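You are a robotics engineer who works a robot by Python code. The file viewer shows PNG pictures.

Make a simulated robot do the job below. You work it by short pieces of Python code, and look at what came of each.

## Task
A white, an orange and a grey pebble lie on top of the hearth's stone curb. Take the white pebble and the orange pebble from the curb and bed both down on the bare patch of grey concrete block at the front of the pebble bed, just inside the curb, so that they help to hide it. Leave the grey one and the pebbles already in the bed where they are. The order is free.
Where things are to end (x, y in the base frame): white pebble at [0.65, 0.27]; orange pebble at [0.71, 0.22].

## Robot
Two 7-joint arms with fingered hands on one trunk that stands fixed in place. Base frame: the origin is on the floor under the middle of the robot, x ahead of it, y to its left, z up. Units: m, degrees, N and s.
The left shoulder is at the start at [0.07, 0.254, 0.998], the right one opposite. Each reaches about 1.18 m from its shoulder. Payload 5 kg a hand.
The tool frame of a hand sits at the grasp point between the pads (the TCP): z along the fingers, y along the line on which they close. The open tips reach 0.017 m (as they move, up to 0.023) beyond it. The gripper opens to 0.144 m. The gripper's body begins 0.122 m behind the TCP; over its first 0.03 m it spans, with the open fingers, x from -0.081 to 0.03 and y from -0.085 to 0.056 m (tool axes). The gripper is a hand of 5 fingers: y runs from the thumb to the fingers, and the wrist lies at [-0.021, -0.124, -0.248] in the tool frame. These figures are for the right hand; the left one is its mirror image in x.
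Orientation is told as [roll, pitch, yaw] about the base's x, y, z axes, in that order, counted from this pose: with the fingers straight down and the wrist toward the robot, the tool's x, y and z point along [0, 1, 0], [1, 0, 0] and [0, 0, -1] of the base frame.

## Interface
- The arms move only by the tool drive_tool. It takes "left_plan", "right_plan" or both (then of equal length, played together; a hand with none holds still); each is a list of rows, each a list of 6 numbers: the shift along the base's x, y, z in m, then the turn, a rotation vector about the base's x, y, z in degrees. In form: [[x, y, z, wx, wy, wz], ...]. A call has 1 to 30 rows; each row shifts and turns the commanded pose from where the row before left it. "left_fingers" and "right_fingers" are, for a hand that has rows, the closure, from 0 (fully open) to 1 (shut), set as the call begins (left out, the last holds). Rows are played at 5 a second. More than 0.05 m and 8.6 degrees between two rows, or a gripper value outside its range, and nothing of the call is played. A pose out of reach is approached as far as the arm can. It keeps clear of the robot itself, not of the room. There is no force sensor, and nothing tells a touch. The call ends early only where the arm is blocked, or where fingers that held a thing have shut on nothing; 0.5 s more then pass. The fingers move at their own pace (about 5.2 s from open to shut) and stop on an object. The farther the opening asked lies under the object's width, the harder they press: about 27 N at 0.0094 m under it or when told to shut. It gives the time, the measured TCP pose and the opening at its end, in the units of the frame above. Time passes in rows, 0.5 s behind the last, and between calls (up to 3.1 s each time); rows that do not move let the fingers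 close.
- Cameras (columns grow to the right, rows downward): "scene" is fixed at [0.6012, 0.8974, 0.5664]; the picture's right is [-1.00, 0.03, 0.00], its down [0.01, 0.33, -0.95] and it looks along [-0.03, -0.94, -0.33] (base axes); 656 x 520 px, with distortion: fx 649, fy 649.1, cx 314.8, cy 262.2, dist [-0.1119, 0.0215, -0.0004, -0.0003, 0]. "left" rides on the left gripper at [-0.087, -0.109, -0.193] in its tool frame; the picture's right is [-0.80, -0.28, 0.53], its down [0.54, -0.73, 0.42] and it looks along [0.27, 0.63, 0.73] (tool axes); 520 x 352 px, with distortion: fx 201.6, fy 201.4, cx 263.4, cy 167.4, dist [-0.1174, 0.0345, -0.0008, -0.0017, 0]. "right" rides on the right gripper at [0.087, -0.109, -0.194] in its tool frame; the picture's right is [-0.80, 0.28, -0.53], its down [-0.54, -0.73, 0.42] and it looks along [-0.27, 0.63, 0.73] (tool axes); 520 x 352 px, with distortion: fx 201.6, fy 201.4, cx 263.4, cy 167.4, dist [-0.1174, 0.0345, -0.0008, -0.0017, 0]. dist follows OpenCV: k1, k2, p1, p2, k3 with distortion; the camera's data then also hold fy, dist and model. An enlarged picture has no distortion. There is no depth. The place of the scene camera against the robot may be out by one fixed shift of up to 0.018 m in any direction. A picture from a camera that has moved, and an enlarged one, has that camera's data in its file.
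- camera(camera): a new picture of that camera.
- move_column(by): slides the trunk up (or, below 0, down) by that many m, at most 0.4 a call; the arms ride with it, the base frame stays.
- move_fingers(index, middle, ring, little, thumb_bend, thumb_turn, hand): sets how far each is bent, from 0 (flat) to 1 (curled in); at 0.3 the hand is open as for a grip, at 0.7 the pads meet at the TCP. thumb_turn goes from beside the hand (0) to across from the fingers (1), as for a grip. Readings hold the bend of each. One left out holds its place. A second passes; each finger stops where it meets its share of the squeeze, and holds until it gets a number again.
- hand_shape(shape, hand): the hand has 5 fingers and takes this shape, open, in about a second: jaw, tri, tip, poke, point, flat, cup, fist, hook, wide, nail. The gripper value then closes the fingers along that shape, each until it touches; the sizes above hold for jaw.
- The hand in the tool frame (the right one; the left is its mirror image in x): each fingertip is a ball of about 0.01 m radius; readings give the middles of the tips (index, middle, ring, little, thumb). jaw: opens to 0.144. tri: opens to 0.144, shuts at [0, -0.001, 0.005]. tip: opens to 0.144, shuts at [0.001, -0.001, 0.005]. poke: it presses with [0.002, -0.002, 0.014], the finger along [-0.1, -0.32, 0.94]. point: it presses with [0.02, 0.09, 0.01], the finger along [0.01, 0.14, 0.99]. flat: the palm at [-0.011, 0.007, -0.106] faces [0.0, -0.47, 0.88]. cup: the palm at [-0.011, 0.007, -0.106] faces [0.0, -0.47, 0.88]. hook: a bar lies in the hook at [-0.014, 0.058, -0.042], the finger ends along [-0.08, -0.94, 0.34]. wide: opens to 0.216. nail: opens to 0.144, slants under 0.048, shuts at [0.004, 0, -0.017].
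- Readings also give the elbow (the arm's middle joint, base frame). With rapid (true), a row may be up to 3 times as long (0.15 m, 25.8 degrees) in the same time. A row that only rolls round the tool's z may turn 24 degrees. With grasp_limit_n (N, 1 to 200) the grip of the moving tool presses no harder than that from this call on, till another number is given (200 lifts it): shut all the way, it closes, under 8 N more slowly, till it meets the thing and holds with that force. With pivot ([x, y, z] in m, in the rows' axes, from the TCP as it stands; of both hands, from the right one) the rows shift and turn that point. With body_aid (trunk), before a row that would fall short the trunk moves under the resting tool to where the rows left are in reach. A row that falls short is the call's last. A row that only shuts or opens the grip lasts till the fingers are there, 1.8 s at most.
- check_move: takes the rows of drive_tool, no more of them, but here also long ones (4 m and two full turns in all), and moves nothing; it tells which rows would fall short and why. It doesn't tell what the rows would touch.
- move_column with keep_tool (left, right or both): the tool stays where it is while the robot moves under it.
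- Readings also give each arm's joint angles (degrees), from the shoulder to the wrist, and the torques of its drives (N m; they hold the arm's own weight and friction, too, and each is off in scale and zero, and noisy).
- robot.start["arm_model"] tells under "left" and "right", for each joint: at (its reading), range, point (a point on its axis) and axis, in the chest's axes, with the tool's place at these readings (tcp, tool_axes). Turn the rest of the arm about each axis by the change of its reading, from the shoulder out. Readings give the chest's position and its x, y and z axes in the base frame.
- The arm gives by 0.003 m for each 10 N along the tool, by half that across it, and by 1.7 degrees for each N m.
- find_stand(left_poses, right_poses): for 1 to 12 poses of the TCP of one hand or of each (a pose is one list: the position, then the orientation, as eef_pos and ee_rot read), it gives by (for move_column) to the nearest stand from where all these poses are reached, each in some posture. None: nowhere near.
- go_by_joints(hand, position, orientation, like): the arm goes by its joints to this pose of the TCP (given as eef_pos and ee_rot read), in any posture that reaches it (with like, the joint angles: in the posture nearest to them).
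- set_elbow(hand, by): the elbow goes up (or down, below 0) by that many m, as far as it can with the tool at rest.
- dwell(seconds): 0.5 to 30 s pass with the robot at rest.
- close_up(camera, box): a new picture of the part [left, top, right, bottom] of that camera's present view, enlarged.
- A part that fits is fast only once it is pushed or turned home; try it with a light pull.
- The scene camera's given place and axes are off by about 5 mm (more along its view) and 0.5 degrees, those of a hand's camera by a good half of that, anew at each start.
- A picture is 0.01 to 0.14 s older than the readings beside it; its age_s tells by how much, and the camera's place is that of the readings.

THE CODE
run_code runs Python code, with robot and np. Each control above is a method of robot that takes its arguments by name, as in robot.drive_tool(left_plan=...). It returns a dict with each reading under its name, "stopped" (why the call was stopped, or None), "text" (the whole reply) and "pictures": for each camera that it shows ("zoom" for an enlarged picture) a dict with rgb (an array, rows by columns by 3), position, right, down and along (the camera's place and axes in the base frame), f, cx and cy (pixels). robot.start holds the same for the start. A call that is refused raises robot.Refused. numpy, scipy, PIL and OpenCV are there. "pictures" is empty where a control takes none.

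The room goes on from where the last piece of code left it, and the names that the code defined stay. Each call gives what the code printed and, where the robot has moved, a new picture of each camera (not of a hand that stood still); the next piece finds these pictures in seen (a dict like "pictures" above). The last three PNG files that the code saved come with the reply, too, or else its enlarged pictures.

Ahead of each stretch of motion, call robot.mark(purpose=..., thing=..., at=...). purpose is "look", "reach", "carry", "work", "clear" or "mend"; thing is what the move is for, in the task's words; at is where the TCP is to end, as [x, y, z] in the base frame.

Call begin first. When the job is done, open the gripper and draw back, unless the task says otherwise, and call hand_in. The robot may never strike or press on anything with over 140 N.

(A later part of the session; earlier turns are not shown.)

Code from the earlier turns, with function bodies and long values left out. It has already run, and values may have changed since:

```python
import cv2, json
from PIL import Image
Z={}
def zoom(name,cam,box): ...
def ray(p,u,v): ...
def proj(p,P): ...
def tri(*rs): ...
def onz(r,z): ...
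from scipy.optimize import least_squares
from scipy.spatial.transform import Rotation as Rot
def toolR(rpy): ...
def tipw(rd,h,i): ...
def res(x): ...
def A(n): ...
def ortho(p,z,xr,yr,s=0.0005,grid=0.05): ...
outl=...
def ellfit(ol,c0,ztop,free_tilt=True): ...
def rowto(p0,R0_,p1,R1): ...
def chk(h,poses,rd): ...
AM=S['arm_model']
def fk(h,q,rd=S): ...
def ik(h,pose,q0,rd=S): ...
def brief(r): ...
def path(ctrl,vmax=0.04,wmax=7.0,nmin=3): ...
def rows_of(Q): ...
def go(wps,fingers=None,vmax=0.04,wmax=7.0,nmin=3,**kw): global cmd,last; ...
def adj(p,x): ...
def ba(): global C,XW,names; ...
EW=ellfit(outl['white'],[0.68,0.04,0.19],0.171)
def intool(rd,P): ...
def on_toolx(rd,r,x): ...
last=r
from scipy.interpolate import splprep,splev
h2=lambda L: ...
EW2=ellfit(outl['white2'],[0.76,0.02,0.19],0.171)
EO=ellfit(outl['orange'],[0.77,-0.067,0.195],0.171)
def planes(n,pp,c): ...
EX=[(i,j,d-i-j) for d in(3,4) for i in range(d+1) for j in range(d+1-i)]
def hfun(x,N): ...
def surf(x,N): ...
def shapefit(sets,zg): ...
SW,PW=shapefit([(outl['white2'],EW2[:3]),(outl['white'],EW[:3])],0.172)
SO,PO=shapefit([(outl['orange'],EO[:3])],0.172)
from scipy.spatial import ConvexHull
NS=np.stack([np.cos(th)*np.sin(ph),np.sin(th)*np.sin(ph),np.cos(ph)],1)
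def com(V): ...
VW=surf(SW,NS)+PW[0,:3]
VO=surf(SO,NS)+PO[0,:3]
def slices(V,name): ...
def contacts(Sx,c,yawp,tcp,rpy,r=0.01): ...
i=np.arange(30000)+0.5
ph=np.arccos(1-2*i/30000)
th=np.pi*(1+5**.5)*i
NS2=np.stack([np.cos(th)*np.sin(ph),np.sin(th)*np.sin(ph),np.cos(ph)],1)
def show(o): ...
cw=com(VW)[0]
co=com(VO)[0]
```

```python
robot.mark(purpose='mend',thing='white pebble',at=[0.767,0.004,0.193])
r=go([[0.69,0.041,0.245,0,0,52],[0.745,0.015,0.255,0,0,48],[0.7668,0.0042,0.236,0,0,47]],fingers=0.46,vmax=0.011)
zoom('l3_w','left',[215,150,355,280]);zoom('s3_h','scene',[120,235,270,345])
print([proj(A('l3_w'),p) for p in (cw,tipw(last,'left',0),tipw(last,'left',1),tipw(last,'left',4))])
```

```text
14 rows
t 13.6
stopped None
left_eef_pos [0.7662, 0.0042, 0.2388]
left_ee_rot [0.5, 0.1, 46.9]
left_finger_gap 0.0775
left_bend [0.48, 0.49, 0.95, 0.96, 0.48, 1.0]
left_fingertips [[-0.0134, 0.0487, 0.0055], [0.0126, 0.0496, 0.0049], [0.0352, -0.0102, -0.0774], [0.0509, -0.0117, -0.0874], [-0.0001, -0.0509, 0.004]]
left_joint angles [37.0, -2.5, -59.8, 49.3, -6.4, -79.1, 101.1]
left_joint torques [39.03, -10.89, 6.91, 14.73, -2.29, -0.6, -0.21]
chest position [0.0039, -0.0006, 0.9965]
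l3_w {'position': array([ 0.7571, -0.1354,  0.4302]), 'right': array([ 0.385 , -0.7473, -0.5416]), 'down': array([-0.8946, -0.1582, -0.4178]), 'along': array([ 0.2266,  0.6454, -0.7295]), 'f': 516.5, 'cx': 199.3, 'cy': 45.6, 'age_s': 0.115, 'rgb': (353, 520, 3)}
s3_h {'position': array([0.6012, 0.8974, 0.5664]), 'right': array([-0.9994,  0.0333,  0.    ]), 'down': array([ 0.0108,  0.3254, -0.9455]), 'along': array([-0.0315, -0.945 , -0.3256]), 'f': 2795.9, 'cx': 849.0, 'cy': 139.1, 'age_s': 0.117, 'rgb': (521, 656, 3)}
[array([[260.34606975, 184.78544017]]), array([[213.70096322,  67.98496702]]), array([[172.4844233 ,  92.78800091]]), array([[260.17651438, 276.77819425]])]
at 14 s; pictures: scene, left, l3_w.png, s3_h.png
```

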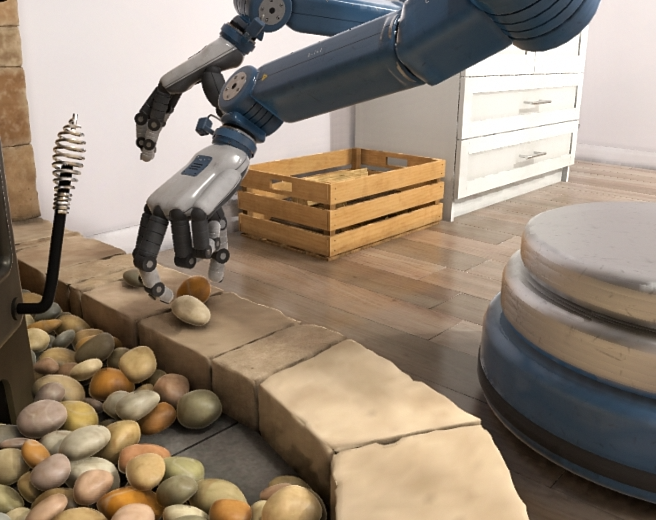

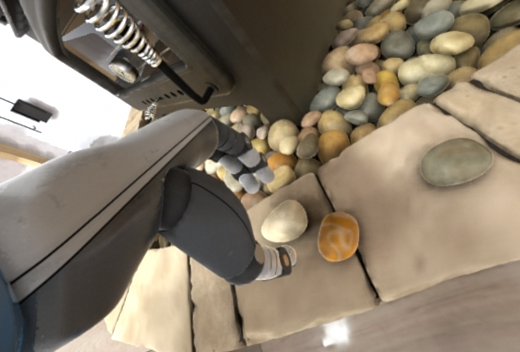

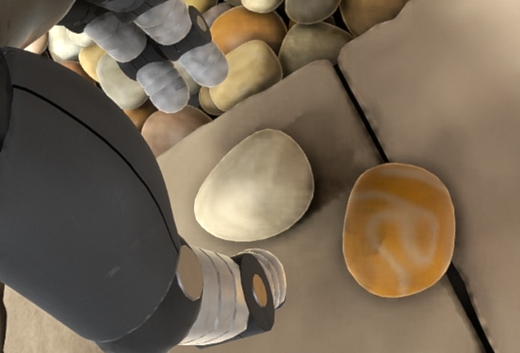

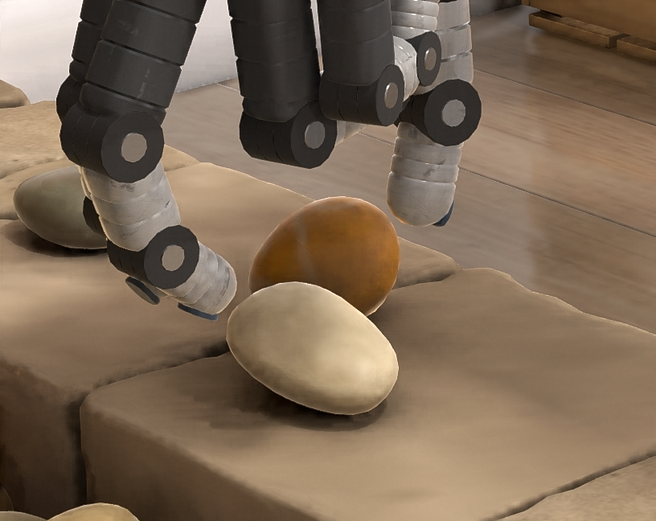

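```python
robot.mark(purpose='mend',thing='white pebble',at=[0.7668,0.0045,0.193])
r=go([[0.7668,0.0045,0.190,0,0,47]],vmax=0.015)
r=robot.drive_tool(left_plan=[[0]*6],left_fingers=0.665,grasp_limit_n=6);brief(r);last=r
zoom('l4_w','left',[215,160,325,270]);zoom('s4_h','scene',[135,255,245,345]);zoom('r4','right',[0,135,140,225])
```

```text
6 rows
t 15.2
stopped None
left_eef_pos [0.7677, 0.0038, 0.1957]
left_ee_rot [0.2, -0.1, 46.9]
left_finger_gap 0.0777
left_bend [0.48, 0.48, 0.95, 0.96, 0.48, 1.0]
left_fingertips [[-0.0121, 0.0483, 0.0063], [0.0126, 0.0496, 0.0049], [0.0352, -0.0102, -0.0774], [0.0509, -0.0117, -0.0874], [0.0021, -0.0509, 0.0032]]
left_joint angles [42.8, -4.6, -76.5, 37.4, 6.8, -71.3, 109.8]
left_joint torques [36.34, -9.95, 6.09, 9.03, -1.29, -0.47, -0.2]
chest position [0.0056, -0.0014, 0.9971]
t 17.0
stopped None
left_eef_pos [0.7672, 0.0022, 0.1941]
left_ee_rot [-0.1, 0.0, 46.8]
left_finger_gap 0.0462
left_bend [0.58, 0.59, 0.99, 1.0, 0.57, 1.0]
left_fingertips [[-0.0116, 0.0308, 0.0054], [0.0119, 0.0308, 0.0048], [0.0349, -0.01, -0.0867], [0.0511, -0.01, -0.0949], [0.0001, -0.0319, 0.0041]]
left_joint angles [42.7, -4.4, -76.5, 37.7, 6.7, -71.1, 110.0]
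left_joint torques [34.64, -9.69, 5.61, 8.35, -1.01, -1.03, -0.31]
chest position [0.0056, -0.0015, 0.997]
l4_w {'position': array([ 0.7566, -0.1358,  0.3885]), 'right': array([ 0.3882, -0.7508, -0.5343]), 'down': array([-0.8913, -0.1589, -0.4246]), 'along': array([ 0.2339,  0.6411, -0.7309]), 'f': 620.5, 'cx': 237.7, 'cy': 22.9, 'age_s': 0.108, 'rgb': (353, 520, 3)}
s4_h {'position': array([0.6012, 0.8974, 0.5664]), 'right': array([-0.9994,  0.0333,  0.    ]), 'down': array([ 0.0108,  0.3254, -0.9455]), 'along': array([-0.0315, -0.945 , -0.3256]), 'f': 3719.3, 'cx': 1048.9, 'cy': 41.2, 'age_s': 0.11, 'rgb': (521, 656, 3)}
r4 {'position': array([ 0.6787, -0.1573,  0.5835]), 'right': array([ 0.2856, -0.7955,  0.5344]), 'down': array([-0.7258, -0.5437, -0.4215]), 'along': array([ 0.6258, -0.2675, -0.7327]), 'f': 653.5, 'cx': 936.3, 'cy': 130.5, 'age_s': 0.113, 'rgb': (353, 520, 3)}
at 17 s; pictures: scene, left, l4_w.png, s4_h.png, r4.png
```

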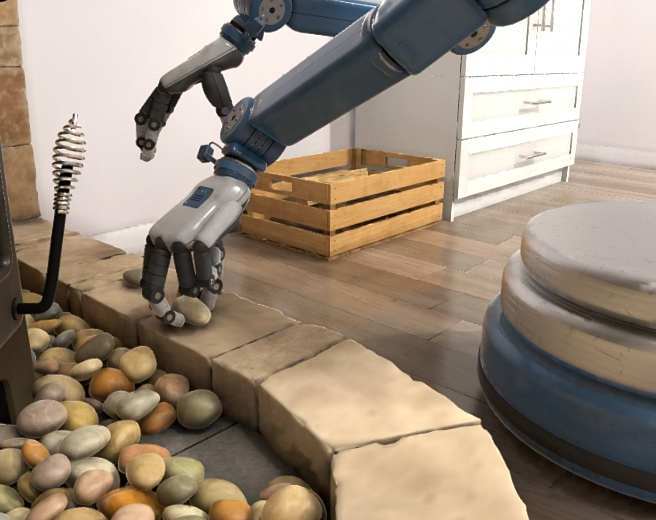

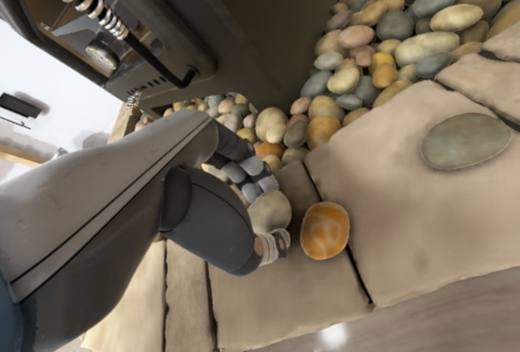

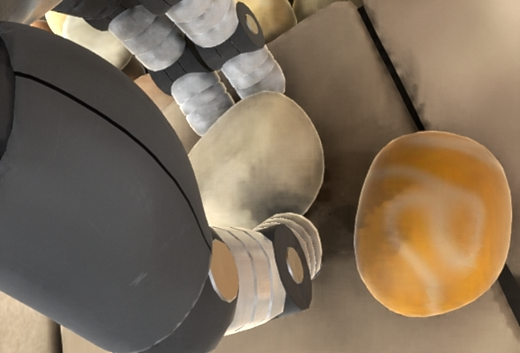

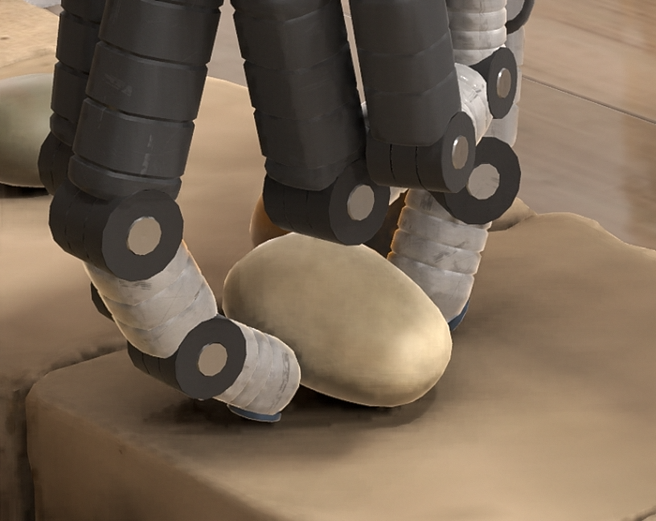

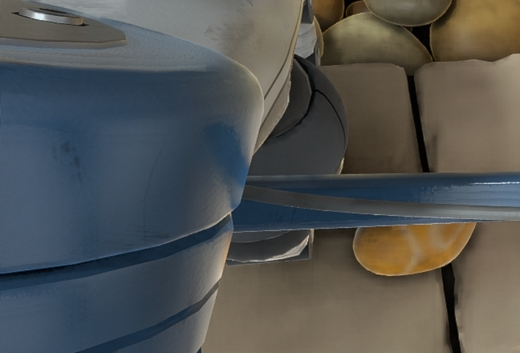

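```python
RD4=last
def overlay(n,Vs,rd=None,k=2):
    q=A(n);im=cv2.resize(Z[n]['rgb'],None,fx=k,fy=k,interpolation=cv2.INTER_CUBIC)
    for V in Vs:
        cv2.polylines(im,[cv2.convexHull((proj(q,V)*k).astype(np.int32))],True,(255,0,0),1,cv2.LINE_AA)
    if rd:
        for i in(0,1,4): cv2.polylines(im,[cv2.convexHull((proj(q,tipw(rd,'left',i)+NS[::8]*0.01)*k).astype(np.int32))],True,(0,255,0),1,cv2.LINE_AA)
    Image.fromarray(im).save(n+'_ov.png')
overlay('l4_w',[VW,VO],RD4);overlay('s4_h',[VW,VO],RD4)
```

```text
at 17 s; pictures: l4_w_ov.png, s4_h_ov.png
```

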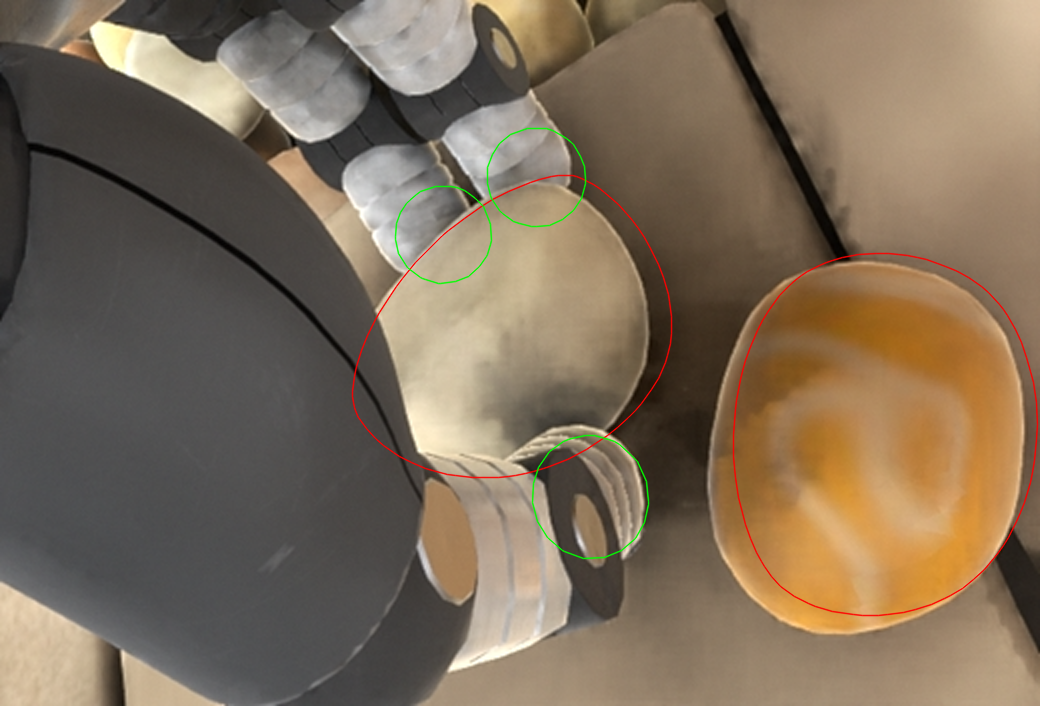

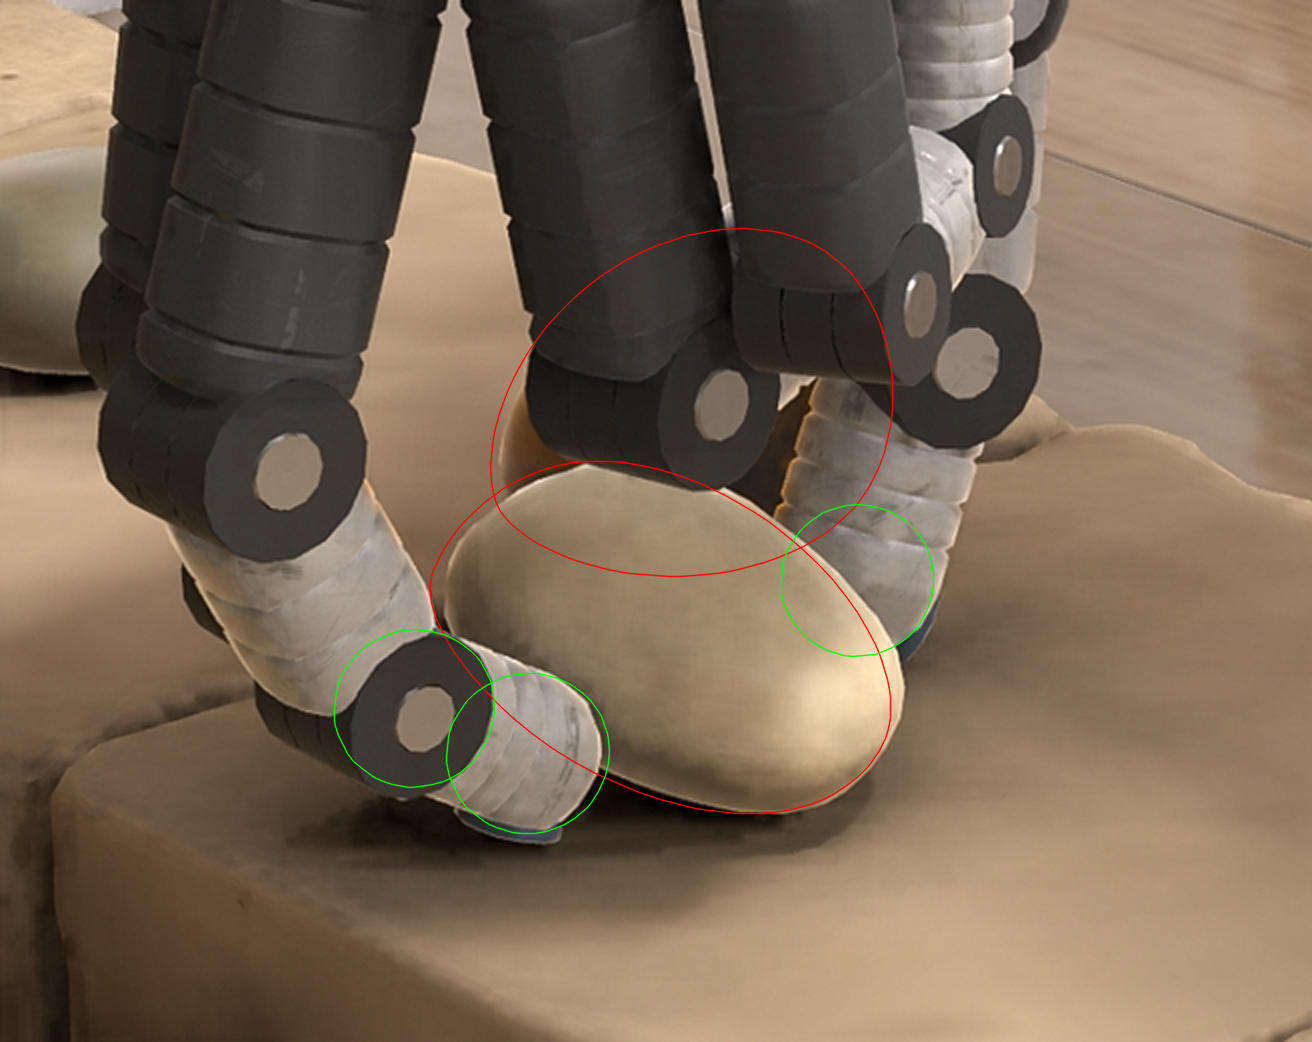

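```python
r=robot.drive_tool(left_plan=[[0]*6],left_fingers=0.715,grasp_limit_n=6);brief(r);last=r
zoom('l5_w','left',[215,160,325,270]);zoom('s5_h','scene',[135,255,245,345])
overlay('l5_w',[VW,VO],last,1);overlay('s5_h',[VW,VO],last,1)
```

```text
t 17.7
stopped None
left_eef_pos [0.7667, 0.0017, 0.194]
left_ee_rot [0.2, 0.1, 47.0]
left_finger_gap 0.0438
left_bend [0.6, 0.59, 1.0, 1.0, 0.57, 1.0]
left_fingertips [[-0.0127, 0.028, 0.0052], [0.0121, 0.0286, 0.0055], [0.0349, -0.0081, -0.089], [0.0521, -0.0096, -0.097], [-0.0015, -0.0323, 0.0036]]
left_joint angles [42.8, -4.5, -76.4, 37.6, 6.9, -71.1, 109.7]
left_joint torques [35.84, -9.02, 5.71, 7.38, -1.27, -1.05, -0.35]
chest position [0.0057, -0.0014, 0.997]
l5_w {'position': array([ 0.7572, -0.1363,  0.3884]), 'right': array([ 0.3859, -0.751 , -0.5358]), 'down': array([-0.8934, -0.1593, -0.4202]), 'along': array([ 0.2303,  0.6408, -0.7324]), 'f': 620.5, 'cx': 237.7, 'cy': 22.9, 'age_s': 0.09, 'rgb': (353, 520, 3)}
s5_h {'position': array([0.6012, 0.8974, 0.5664]), 'right': array([-0.9994,  0.0333,  0.    ]), 'down': array([ 0.0108,  0.3254, -0.9455]), 'along': array([-0.0315, -0.945 , -0.3256]), 'f': 3719.3, 'cx': 1048.9, 'cy': 41.2, 'age_s': 0.092, 'rgb': (521, 656, 3)}
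at 18 s; pictures: scene, s5_h.png, l5_w_ov.png, s5_h_ov.png
```

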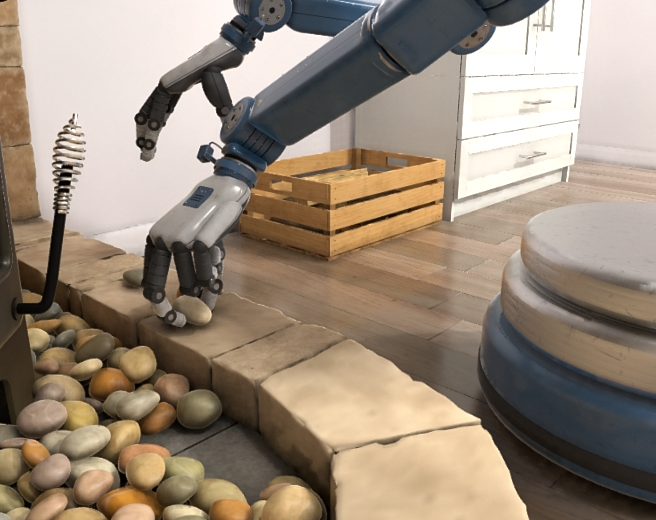

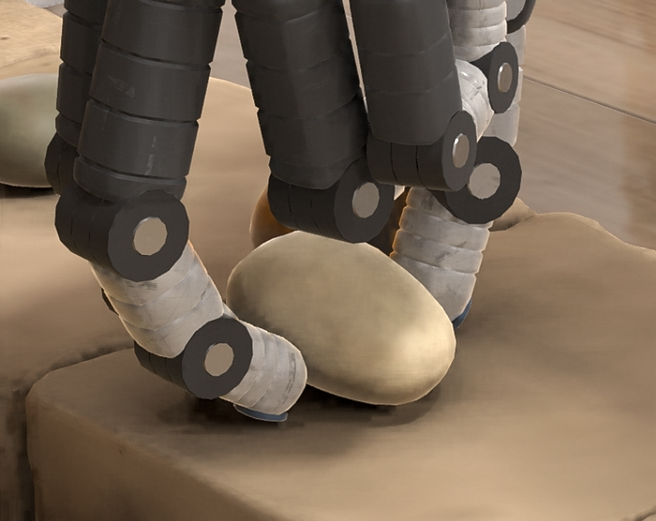

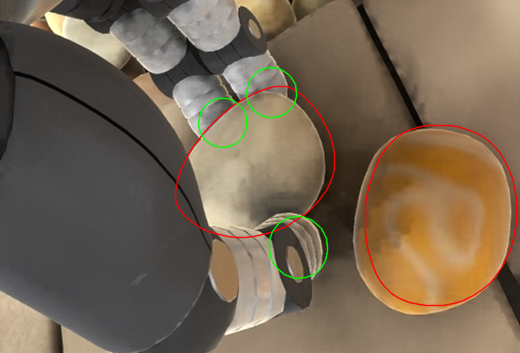

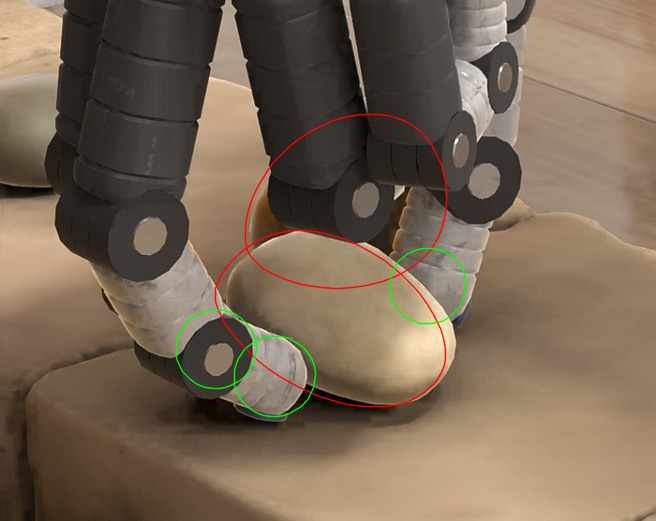

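```python
RD5=last
robot.mark(purpose='carry',thing='white pebble',at=[0.657,0.272,0.125])
r=go([[0.765,0.007,0.225,0,0,47]],vmax=0.012)
zoom('l6_w','left',[215,160,325,270]);zoom('s6_h','scene',[135,240,245,335])
```

```text
6 rows
t 19.4
stopped None
left_eef_pos [0.7646, 0.0065, 0.2281]
left_ee_rot [0.3, -0.2, 47.0]
left_finger_gap 0.04
left_bend [0.58, 0.59, 0.95, 0.96, 0.59, 1.0]
left_fingertips [[-0.0113, 0.0309, 0.0063], [0.012, 0.0302, 0.0042], [0.0355, -0.0096, -0.0793], [0.0522, -0.0105, -0.0874], [-0.0003, -0.0319, 0.0037]]
left_joint angles [45.3, 0.3, -81.6, 47.7, 12.3, -77.1, 111.9]
left_joint torques [40.12, -9.43, 9.74, 9.13, -1.9, -0.89, -0.15]
chest position [0.0056, -0.0007, 0.9973]
l6_w {'position': array([ 0.7542, -0.1341,  0.42  ]), 'right': array([ 0.3874, -0.7483, -0.5384]), 'down': array([-0.8928, -0.1589, -0.4215]), 'along': array([ 0.2299,  0.644 , -0.7296]), 'f': 620.5, 'cx': 237.7, 'cy': 22.9, 'age_s': 0.087, 'rgb': (353, 520, 3)}
s6_h {'position': array([0.6012, 0.8974, 0.5664]), 'right': array([-0.9994,  0.0333,  0.    ]), 'down': array([ 0.0108,  0.3254, -0.9455]), 'along': array([-0.0315, -0.945 , -0.3256]), 'f': 3526.1, 'cx': 1011.2, 'cy': 121.2, 'age_s': 0.089, 'rgb': (521, 656, 3)}
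at 19 s; pictures: scene, left, l6_w.png, s6_h.png
```

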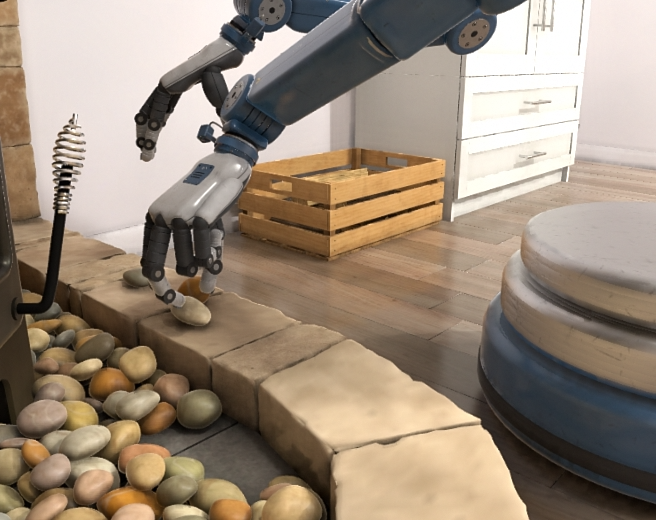

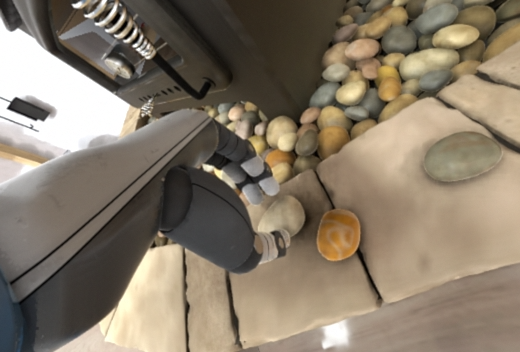

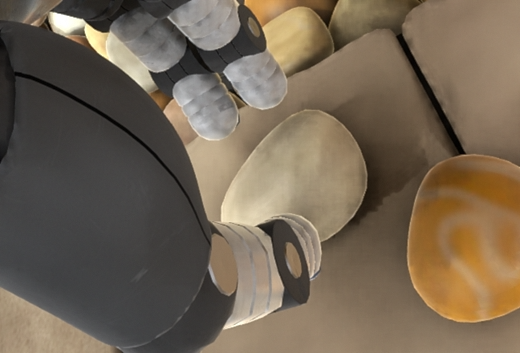

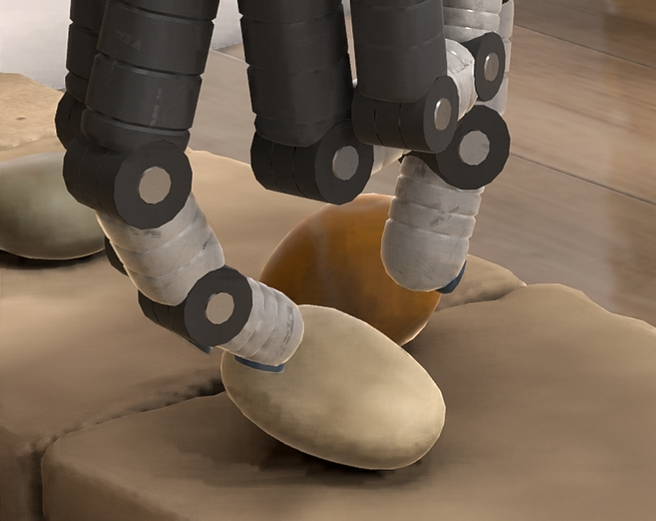

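```python
RD6=last
D=[([5.3,44.0,-6.6,104.0,35.5,-64.7,15.9],[24.93,21.67,16.17,14.49,-0.46,2.12,-0.19]),
([19.6,-0.1,-41.8,74.7,-24.4,-90.2,90.8],[30.3,-11.0,3.74,17.97,-2.24,-0.34,-0.18]),
([22.0,-1.4,-45.3,60.4,-22.7,-82.2,100.0],[31.87,-11.54,3.57,17.15,-2.23,-0.58,-0.1]),
([22.0,-1.5,-45.3,60.4,-22.7,-82.2,100.0],[31.25,-11.26,3.52,16.49,-2.18,-0.64,-0.22]),
([37.0,-2.5,-59.8,49.3,-6.4,-79.1,101.1],[39.03,-10.89,6.91,14.73,-2.29,-0.6,-0.21]),
([42.8,-4.6,-76.5,37.4,6.8,-71.3,109.8],[36.34,-9.95,6.09,9.03,-1.29,-0.47,-0.2]),
([42.7,-4.4,-76.5,37.7,6.7,-71.1,110.0],[34.64,-9.69,5.61,8.35,-1.01,-1.03,-0.31]),
([42.8,-4.5,-76.4,37.6,6.9,-71.1,109.7],[35.84,-9.02,5.71,7.38,-1.27,-1.05,-0.35]),
([45.3,0.3,-81.6,47.7,12.3,-77.1,111.9],[40.12,-9.43,9.74,9.13,-1.9,-0.89,-0.15])]
def axes(q):
    m=AM['left'];Rm=np.eye(3);out=[]
    for i in range(7):
        a=np.array(m['axis'][i]);out.append(Rm@a);Rm=Rm@Rot.from_rotvec(a*np.radians(q[i]-m['at'][i])).as_matrix()
    return out
def Jp(q,P,n=7):
    pts=fk('left',q)[2];ax=axes(q);return np.array([np.cross(ax[i],P-pts[i])*(i<n) for i in range(7)])
def reg(q):
    p,Rm,pts=fk('left',q)
    return np.stack([Jp(q,pts[3],3)[:,2],Jp(q,pts[5],5)[:,2],Jp(q,pts[6],6)[:,2],Jp(q,p+Rm@[0,-0.03,-0.12])[:,2]],1)
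free=[0,1,2,4,8]
Am=np.vstack([reg(D[i][0]) for i in free]);b=np.concatenate([D[i][1] for i in free]);w=np.tile([1,1,1,1,5,5,5],len(free))
mm=np.linalg.lstsq(Am*w[:,None],b*w,rcond=None)[0];print(mm)
def force(q,t):
    e=np.array(t)-reg(q)@mm;J=Jp(q,fk('left',q)[0]);W=np.array([1,1,1,1,5,5,5.])
    return e.round(2),(-np.linalg.lstsq(J*W[:,None],e*W,rcond=None)[0]).round(1)
for q,t in D: print(*force(q,t))
overlay('s6_h',[VW,VO],RD6);overlay('l6_w',[VW,VO],RD6)
```

```text
[ 38.03517291 -39.3318102   90.59945866  -8.06613404]
[-0.89 -0.94 -0.23 -0.28  0.27 -0.01 -0.09] [-0.2  0.9  1.2]
[-0.25  0.14 -0.25  0.    0.01 -0.17 -0.08] [ 0.7 -0.2 -0.4]
[ 0.64 -0.17 -0.35  0.29 -0.05 -0.05  0.  ] [ 0.3  0.1 -1. ]
[ 0.03  0.2  -0.37 -0.38 -0.   -0.11 -0.12] [ 0.4 -0.3 -0.1]
[ 0.7   0.46 -0.08  0.37 -0.14 -0.03 -0.11] [-0.2 -0.3 -0.7]
[-3.02  1.07 -1.06 -0.78  0.69  0.42 -0.1 ] [-0.8  0.6  6. ]
[-4.68  1.28 -1.6  -1.5   0.97 -0.15 -0.21] [ 1.7 -0.4  5.5]
[-3.54  1.98 -1.49 -2.48  0.7  -0.18 -0.25] [ 0.6 -1.1  5.5]
[ 0.3  -0.06 -0.07 -0.16  0.1   0.08 -0.05] [-0.   0.2  0.2]
at 19 s; pictures: s6_h_ov.png, l6_w_ov.png
```

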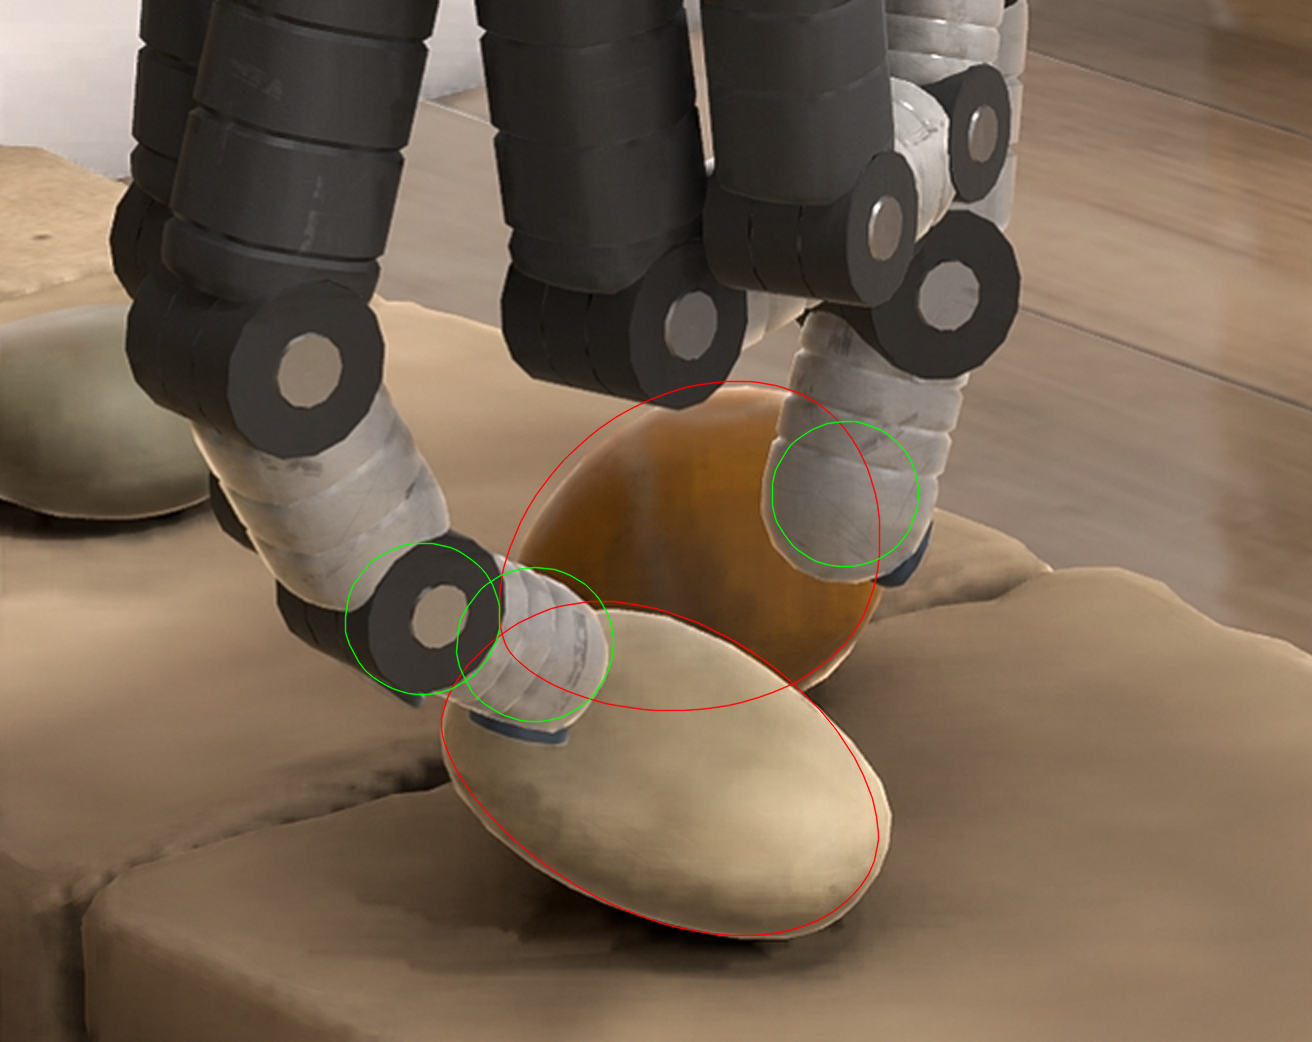

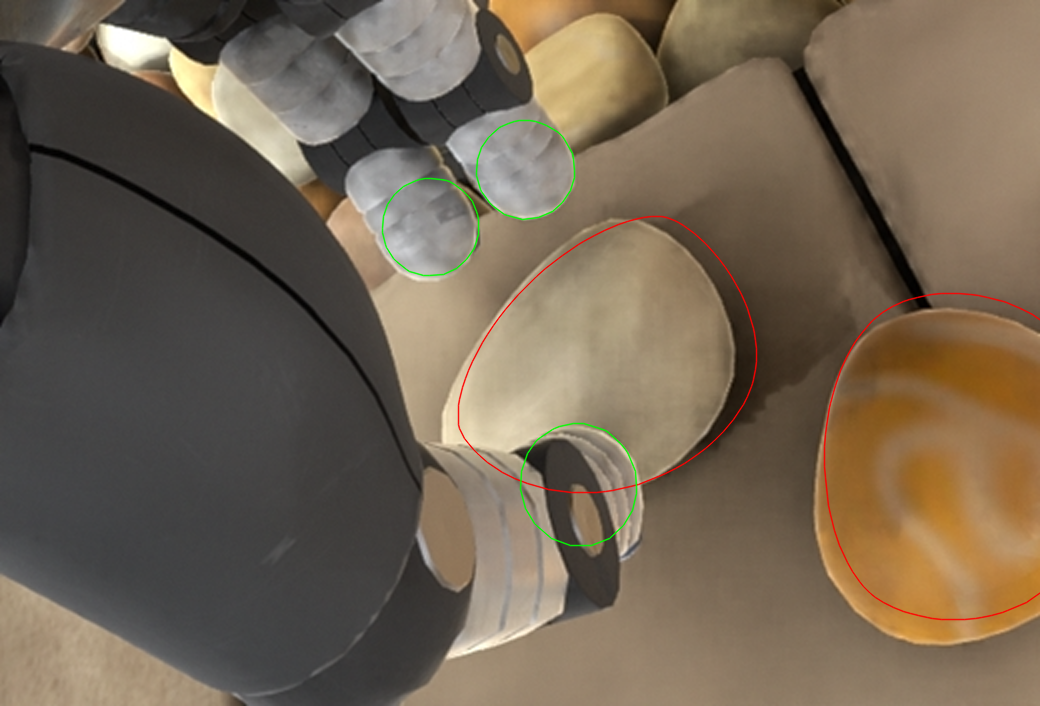

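```python
def F(r): print('force',*force(r['left_joint angles'],r['left_joint torques']))
robot.mark(purpose='mend',thing='white pebble',at=[0.767,0.005,0.198])
r=go([[0.767,0.005,0.195,0,0,47]],fingers=0.56,vmax=0.007);F(r)
if abs(force(r['left_joint angles'],r['left_joint torques'])[1][2])<2.5:
    r=robot.drive_tool(left_plan=[[0]*6]*2,left_fingers=0.76,grasp_limit_n=5);brief(r);last=r;F(r)
zoom('l7_w','left',[215,160,325,270]);zoom('s7_h','scene',[135,255,245,345])
overlay('l7_w',[VW,VO],last,1);overlay('s7_h',[VW,VO],last,1)
```

```text
7 rows
t 21.3
stopped None
left_eef_pos [0.7669, 0.0038, 0.1965]
left_ee_rot [0.3, -0.2, 47.0]
left_finger_gap 0.0609
left_bend [0.52, 0.52, 0.95, 0.96, 0.54, 1.0]
left_fingertips [[-0.0118, 0.042, 0.006], [0.0121, 0.0423, 0.0054], [0.0355, -0.0096, -0.0793], [0.0521, -0.0119, -0.0871], [0.0, -0.0424, 0.0038]]
left_joint angles [44.4, -3.7, -81.4, 38.6, 11.3, -71.6, 111.7]
left_joint torques [40.41, -10.14, 6.57, 8.93, -2.02, -1.12, -0.07]
chest position [0.0056, -0.0008, 0.9973]
force [ 0.79  0.38 -1.29  0.23 -0.07 -0.17  0.03] [ 0.3 -0.4 -1. ]
t 22.8
stopped None
left_eef_pos [0.7667, 0.0038, 0.1964]
left_ee_rot [0.4, 0.0, 47.0]
left_finger_gap 0.039
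left_bend [0.6, 0.59, 0.99, 1.0, 0.59, 1.0]
left_fingertips [[-0.0118, 0.0286, 0.0058], [0.012, 0.0299, 0.0061], [0.0351, -0.0087, -0.0875], [0.0522, -0.0102, -0.0946], [-0.0007, -0.0306, 0.0046]]
left_joint angles [44.4, -3.7, -81.4, 38.6, 11.3, -71.5, 111.6]
left_joint torques [41.23, -10.56, 7.0, 8.81, -1.93, -1.07, -0.13]
chest position [0.0056, -0.0008, 0.9973]
force [ 1.6  -0.04 -0.86  0.1   0.02 -0.12 -0.03] [ 0.5 -0.1 -1.7]
l7_w {'position': array([ 0.7571, -0.1342,  0.39  ]), 'right': array([ 0.3862, -0.7481, -0.5396]), 'down': array([-0.8935, -0.1581, -0.4203]), 'along': array([ 0.2292,  0.6444, -0.7295]), 'f': 620.5, 'cx': 237.7, 'cy': 22.9, 'age_s': 0.114, 'rgb': (353, 520, 3)}
s7_h {'position': array([0.6012, 0.8974, 0.5664]), 'right': array([-0.9994,  0.0333,  0.    ]), 'down': array([ 0.0108,  0.3254, -0.9455]), 'along': array([-0.0315, -0.945 , -0.3256]), 'f': 3719.3, 'cx': 1048.9, 'cy': 41.2, 'age_s': 0.116, 'rgb': (521, 656, 3)}
at 23 s; pictures: scene, left, s7_h.png, l7_w_ov.png, s7_h_ov.png
```

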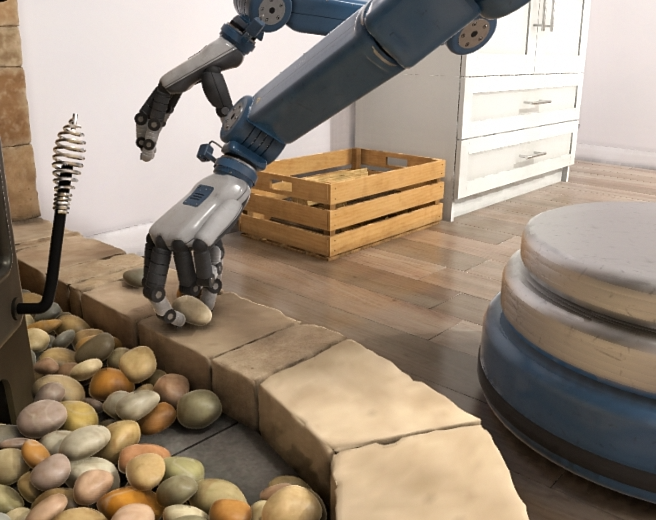

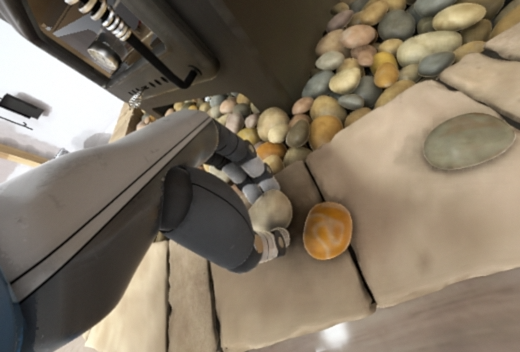

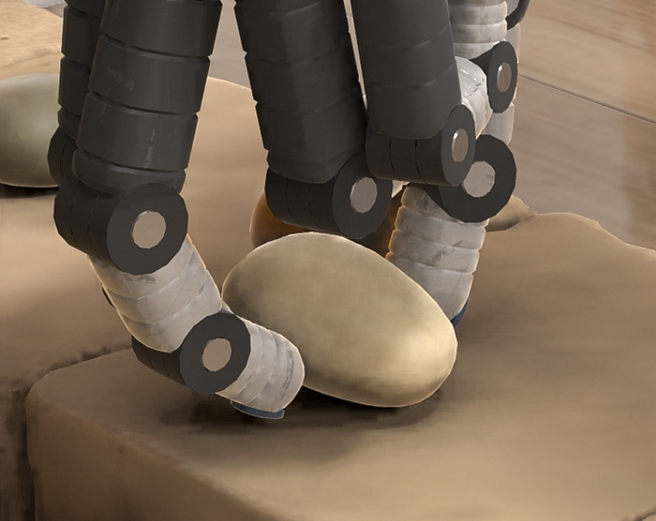

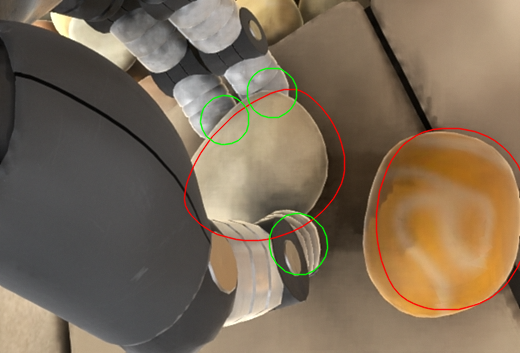

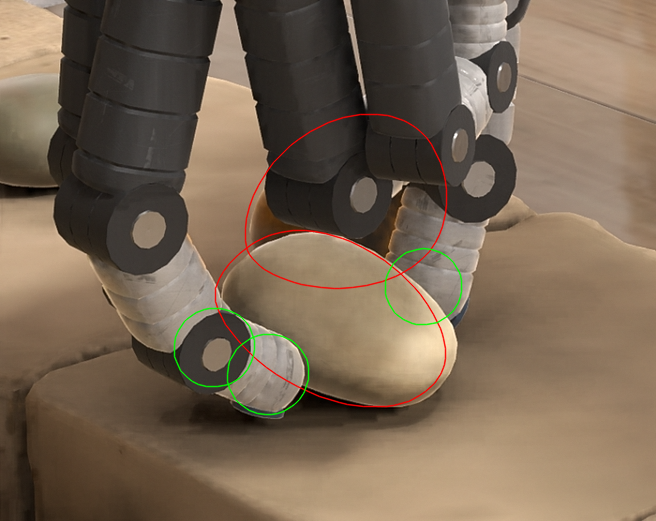

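```python
RD7=last
robot.mark(purpose='carry',thing='white pebble',at=[0.657,0.272,0.125])
r=go([[0.766,0.006,0.215,0,0,47],[0.762,0.012,0.228,0,0,46]],vmax=0.01);F(r)
zoom('l8_w','left',[215,160,325,270]);zoom('s8_h','scene',[135,240,245,335])
```

```text
6 rows
t 24.6
stopped None
left_eef_pos [0.7621, 0.0118, 0.2324]
left_ee_rot [0.2, 0.0, 46.1]
left_finger_gap 0.038
left_bend [0.6, 0.59, 1.0, 1.0, 0.6, 1.0]
left_fingertips [[-0.0123, 0.0285, 0.0054], [0.0126, 0.0299, 0.0058], [0.0358, -0.0067, -0.0908], [0.0523, -0.0098, -0.0979], [-0.0003, -0.0296, 0.0037]]
left_joint angles [45.3, 2.0, -82.0, 50.7, 12.4, -77.6, 111.7]
left_joint torques [41.37, -9.49, 9.94, 9.5, -2.25, -1.02, -0.2]
chest position [0.0057, -0.0007, 0.9971]
force [ 1.69 -0.67 -0.49  0.1  -0.24 -0.07 -0.1 ] [ 0.1 -0.  -2.2]
l8_w {'position': array([ 0.7491, -0.1288,  0.4227]), 'right': array([ 0.3784, -0.7533, -0.5379]), 'down': array([-0.8936, -0.1456, -0.4247]), 'along': array([ 0.2416,  0.6414, -0.7282]), 'f': 620.5, 'cx': 237.7, 'cy': 22.9, 'age_s': 0.094, 'rgb': (353, 520, 3)}
s8_h {'position': array([0.6012, 0.8974, 0.5664]), 'right': array([-0.9994,  0.0333,  0.    ]), 'down': array([ 0.0108,  0.3254, -0.9455]), 'along': array([-0.0315, -0.945 , -0.3256]), 'f': 3526.1, 'cx': 1011.2, 'cy': 121.2, 'age_s': 0.096, 'rgb': (521, 656, 3)}
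at 25 s; pictures: scene, left, l8_w.png, s8_h.png
```

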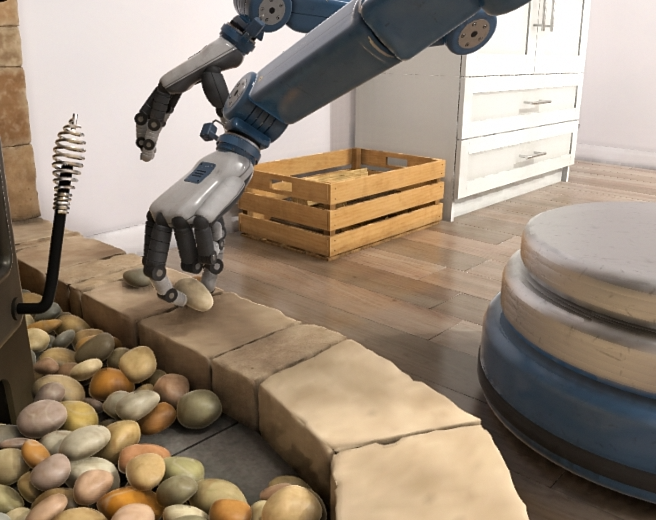

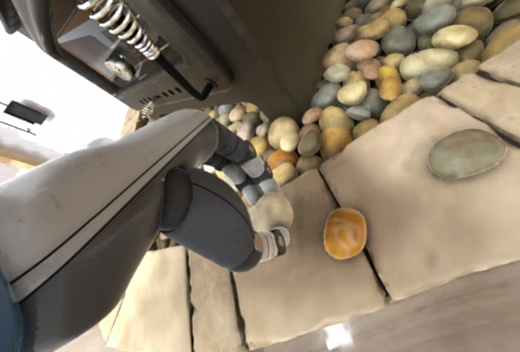

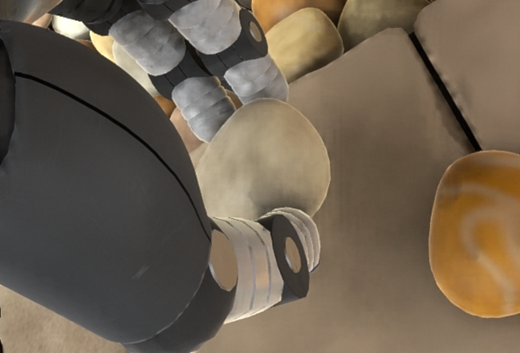

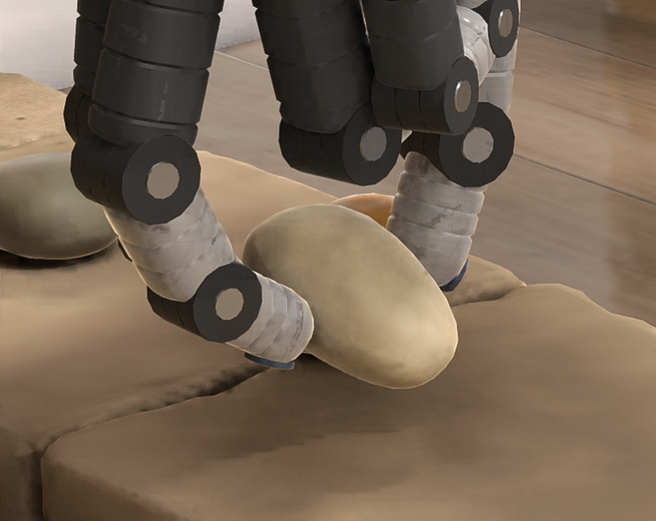

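```python
RD8=last
for nm,u,v,x in(('ringPIP',373,143,0.049),('littlePIP',458,95,0.068),('midPIP',163,180,0.024),('midDIP',230,303,0.023),('thIP',478,144,0.011),('thMCP',503,15,0.012)): print(nm,on_toolx(RD8,ray(A('s8_h'),u,v),x))
# pebble pose in hand
def posefit(Sx,ol,c0,R0_):
    PL=[planes2(n,pp,c0) for n,pp in ol]
    def f(x):
        Rm=Rot.from_rotvec(x[3:]).as_matrix()@R0_
        return np.concatenate([(hfun(Sx,N@Rm)+N@x[:3]-H)/0.001 for N,H in PL]+[x[3:]/0.2])
    s=least_squares(f,np.r_[c0,0,0,0],x_scale=[.01]*3+[.3]*3);print('fit',s.cost,s.x[:3].round(4),np.degrees(s.x[3:]).round(1));return s.x[:3],Rot.from_rotvec(s.x[3:]).as_matrix()@R0_
def planes2(n,pp,c):
    p=np.array(pp,float);tck,_=splprep(p.T,s=len(p)*0.3);t=np.linspace(0.04,0.96,25)
    a=np.array(splev(t,tck)).T;b=a+np.array(splev(t,tck,der=1)).T*1e-3;N=[];H=[];q=A(n)
    for u,w in zip(a,b):
        o,d=ray(q,*u);_,e=ray(q,*w);nn=np.cross(d,e);nn/=np.linalg.norm(nn)
        if nn@(o-c)<0:nn=-nn
        N.append(nn);H.append(nn@o)
    return np.array(N),np.array(H)
c8,R8=posefit(SW,[('s8_h',[(244,255),(250,235),(272,216),(305,205),(345,207),(380,225),(415,258),(443,295),(457,335),(450,362),(428,383),(400,388),(360,379),(320,358)]),('l8_w',[(200,162),(215,135),(238,110),(262,99),(290,104),(315,128),(329,160),(328,190),(314,215)])],np.array([0.758,0.016,0.226]),np.eye(3))
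VWt=intool(RD8,surf(SW,NS[::6])@R8.T+c8);cwt=com(VWt)[0];print('in tool',cwt.round(4),VWt.min(0).round(4),VWt.max(0).round(4))
ZP=0.104
def blob(n,pp,zc,h):
    P=np.array([onz(ray(A(n),u/2,v/2),zc) for u,v in pp]);c=P.mean(0)
    V=np.vstack([c+(P-c)*np.cos(a)**0.8+[0,0,h*np.sin(a)] for a in np.radians([-80,-50,-25,0,25,50,80])]);return V
NB={'olive':blob('l_p1',[(445,345),(480,329),(530,332),(580,363),(625,415),(639,465),(630,510),(600,531),(540,510),(470,440),(440,385)],0.118,0.015),
'pink':blob('l_p1',[(345,385),(360,345),(400,328),(435,338),(470,385),(486,440),(470,475),(430,485),(380,462),(352,420)],0.128,0.014),
'sand':blob('l_p1',[(165,170),(190,110),(250,84),(310,102),(360,145),(383,200),(360,255),(320,310),(275,331),(215,305),(175,240)],0.123,0.02),
'lgreen':blob('l_p2',[(80,505),(120,430),(180,393),(240,392),(300,435),(338,505),(315,550),(260,585),(200,600),(130,575)],0.121,0.018),
'salmon':blob('l_p2',[(52,305),(95,252),(155,228),(220,245),(285,290),(323,345),(300,375),(245,393),(150,390),(80,355)],0.12,0.017),
'green':blob('l_p2',[(556,235),(580,182),(650,142),(740,123),(800,126),(865,178),(895,250),(880,297),(810,332),(700,343),(630,330),(575,287)],0.124,0.021),
'or':blob('l_p2',[(380,140),(420,95),(500,70),(580,73),(615,115),(605,165),(560,194),(470,192),(405,175)],0.12,0.017),
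'big':blob('l_p1',[(146,495),(170,440),(235,419),(320,438),(390,490),(426,565),(400,635),(340,662),(260,640),(180,570)],0.142,0.02),
'yel2':blob('l_p2',[(-30,400),(10,345),(70,323),(130,345),(160,390),(130,450),(70,490),(0,498),(-40,460)],0.137,0.017)}
def curbseg(a,b):
    a=np.array(a);b=np.array(b);d=(b-a)/np.linalg.norm(b-a);n=np.array([d[1],-d[0]]);n*=-np.sign(n[0])
    return np.array([[*p,z] for p in(a,b,a+n*.17,b+n*.17) for z in(0,0.179)])
fa=onz(ray(A('l_p1'),453,33),ZP)[:2];fb=onz(ray(A('l_p1'),306,303),ZP)[:2];print(fa,fb)
NB['curb1']=curbseg(fa,fb);NB['curb2']=curbseg(fa,[0.85,0.002])
EQ={k:ConvexHull(V).equations for k,V in NB.items()}
for k,V in NB.items(): print(k,V.min(0).round(3),V.max(0).round(3))
```

```text
ringPIP [ 0.049   0.022  -0.0488]
littlePIP [ 0.068   0.0096 -0.0624]
midPIP [ 0.024   0.067  -0.0451]
midDIP [ 0.023   0.0499 -0.0076]
thIP [ 0.011  -0.0414 -0.0238]
thMCP [ 0.012  -0.0515 -0.0581]
fit 9.275688161989024 [0.7555 0.0163 0.2212] [  0.5 -13.6   1.3]
in tool [ 0.0063 -0.0011  0.0102] [-0.025  -0.0232 -0.013 ] [0.0439 0.0221 0.0322]
[0.658  0.1939] [0.5779 0.3325]
olive [0.592 0.303 0.103] [0.641 0.336 0.133]
pink [0.612 0.328 0.114] [0.648 0.358 0.142]
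sand [0.66  0.311 0.103] [0.722 0.368 0.143]
lgreen [0.711 0.27  0.103] [0.766 0.326 0.139]
salmon [0.755 0.246 0.103] [0.815 0.298 0.137]
green [0.707 0.135 0.103] [0.765 0.198 0.145]
or [0.765 0.155 0.103] [0.808 0.203 0.137]
big [0.587 0.361 0.122] [0.644 0.415 0.162]
yel2 [0.751 0.29  0.12 ] [0.796 0.344 0.154]
curb1 [0.431 0.109 0.   ] [0.658 0.332 0.179]
curb2 [ 0.538 -0.118  0.   ] [0.85  0.194 0.179]
at 25 s; pictures: none, as the robot has not moved
```

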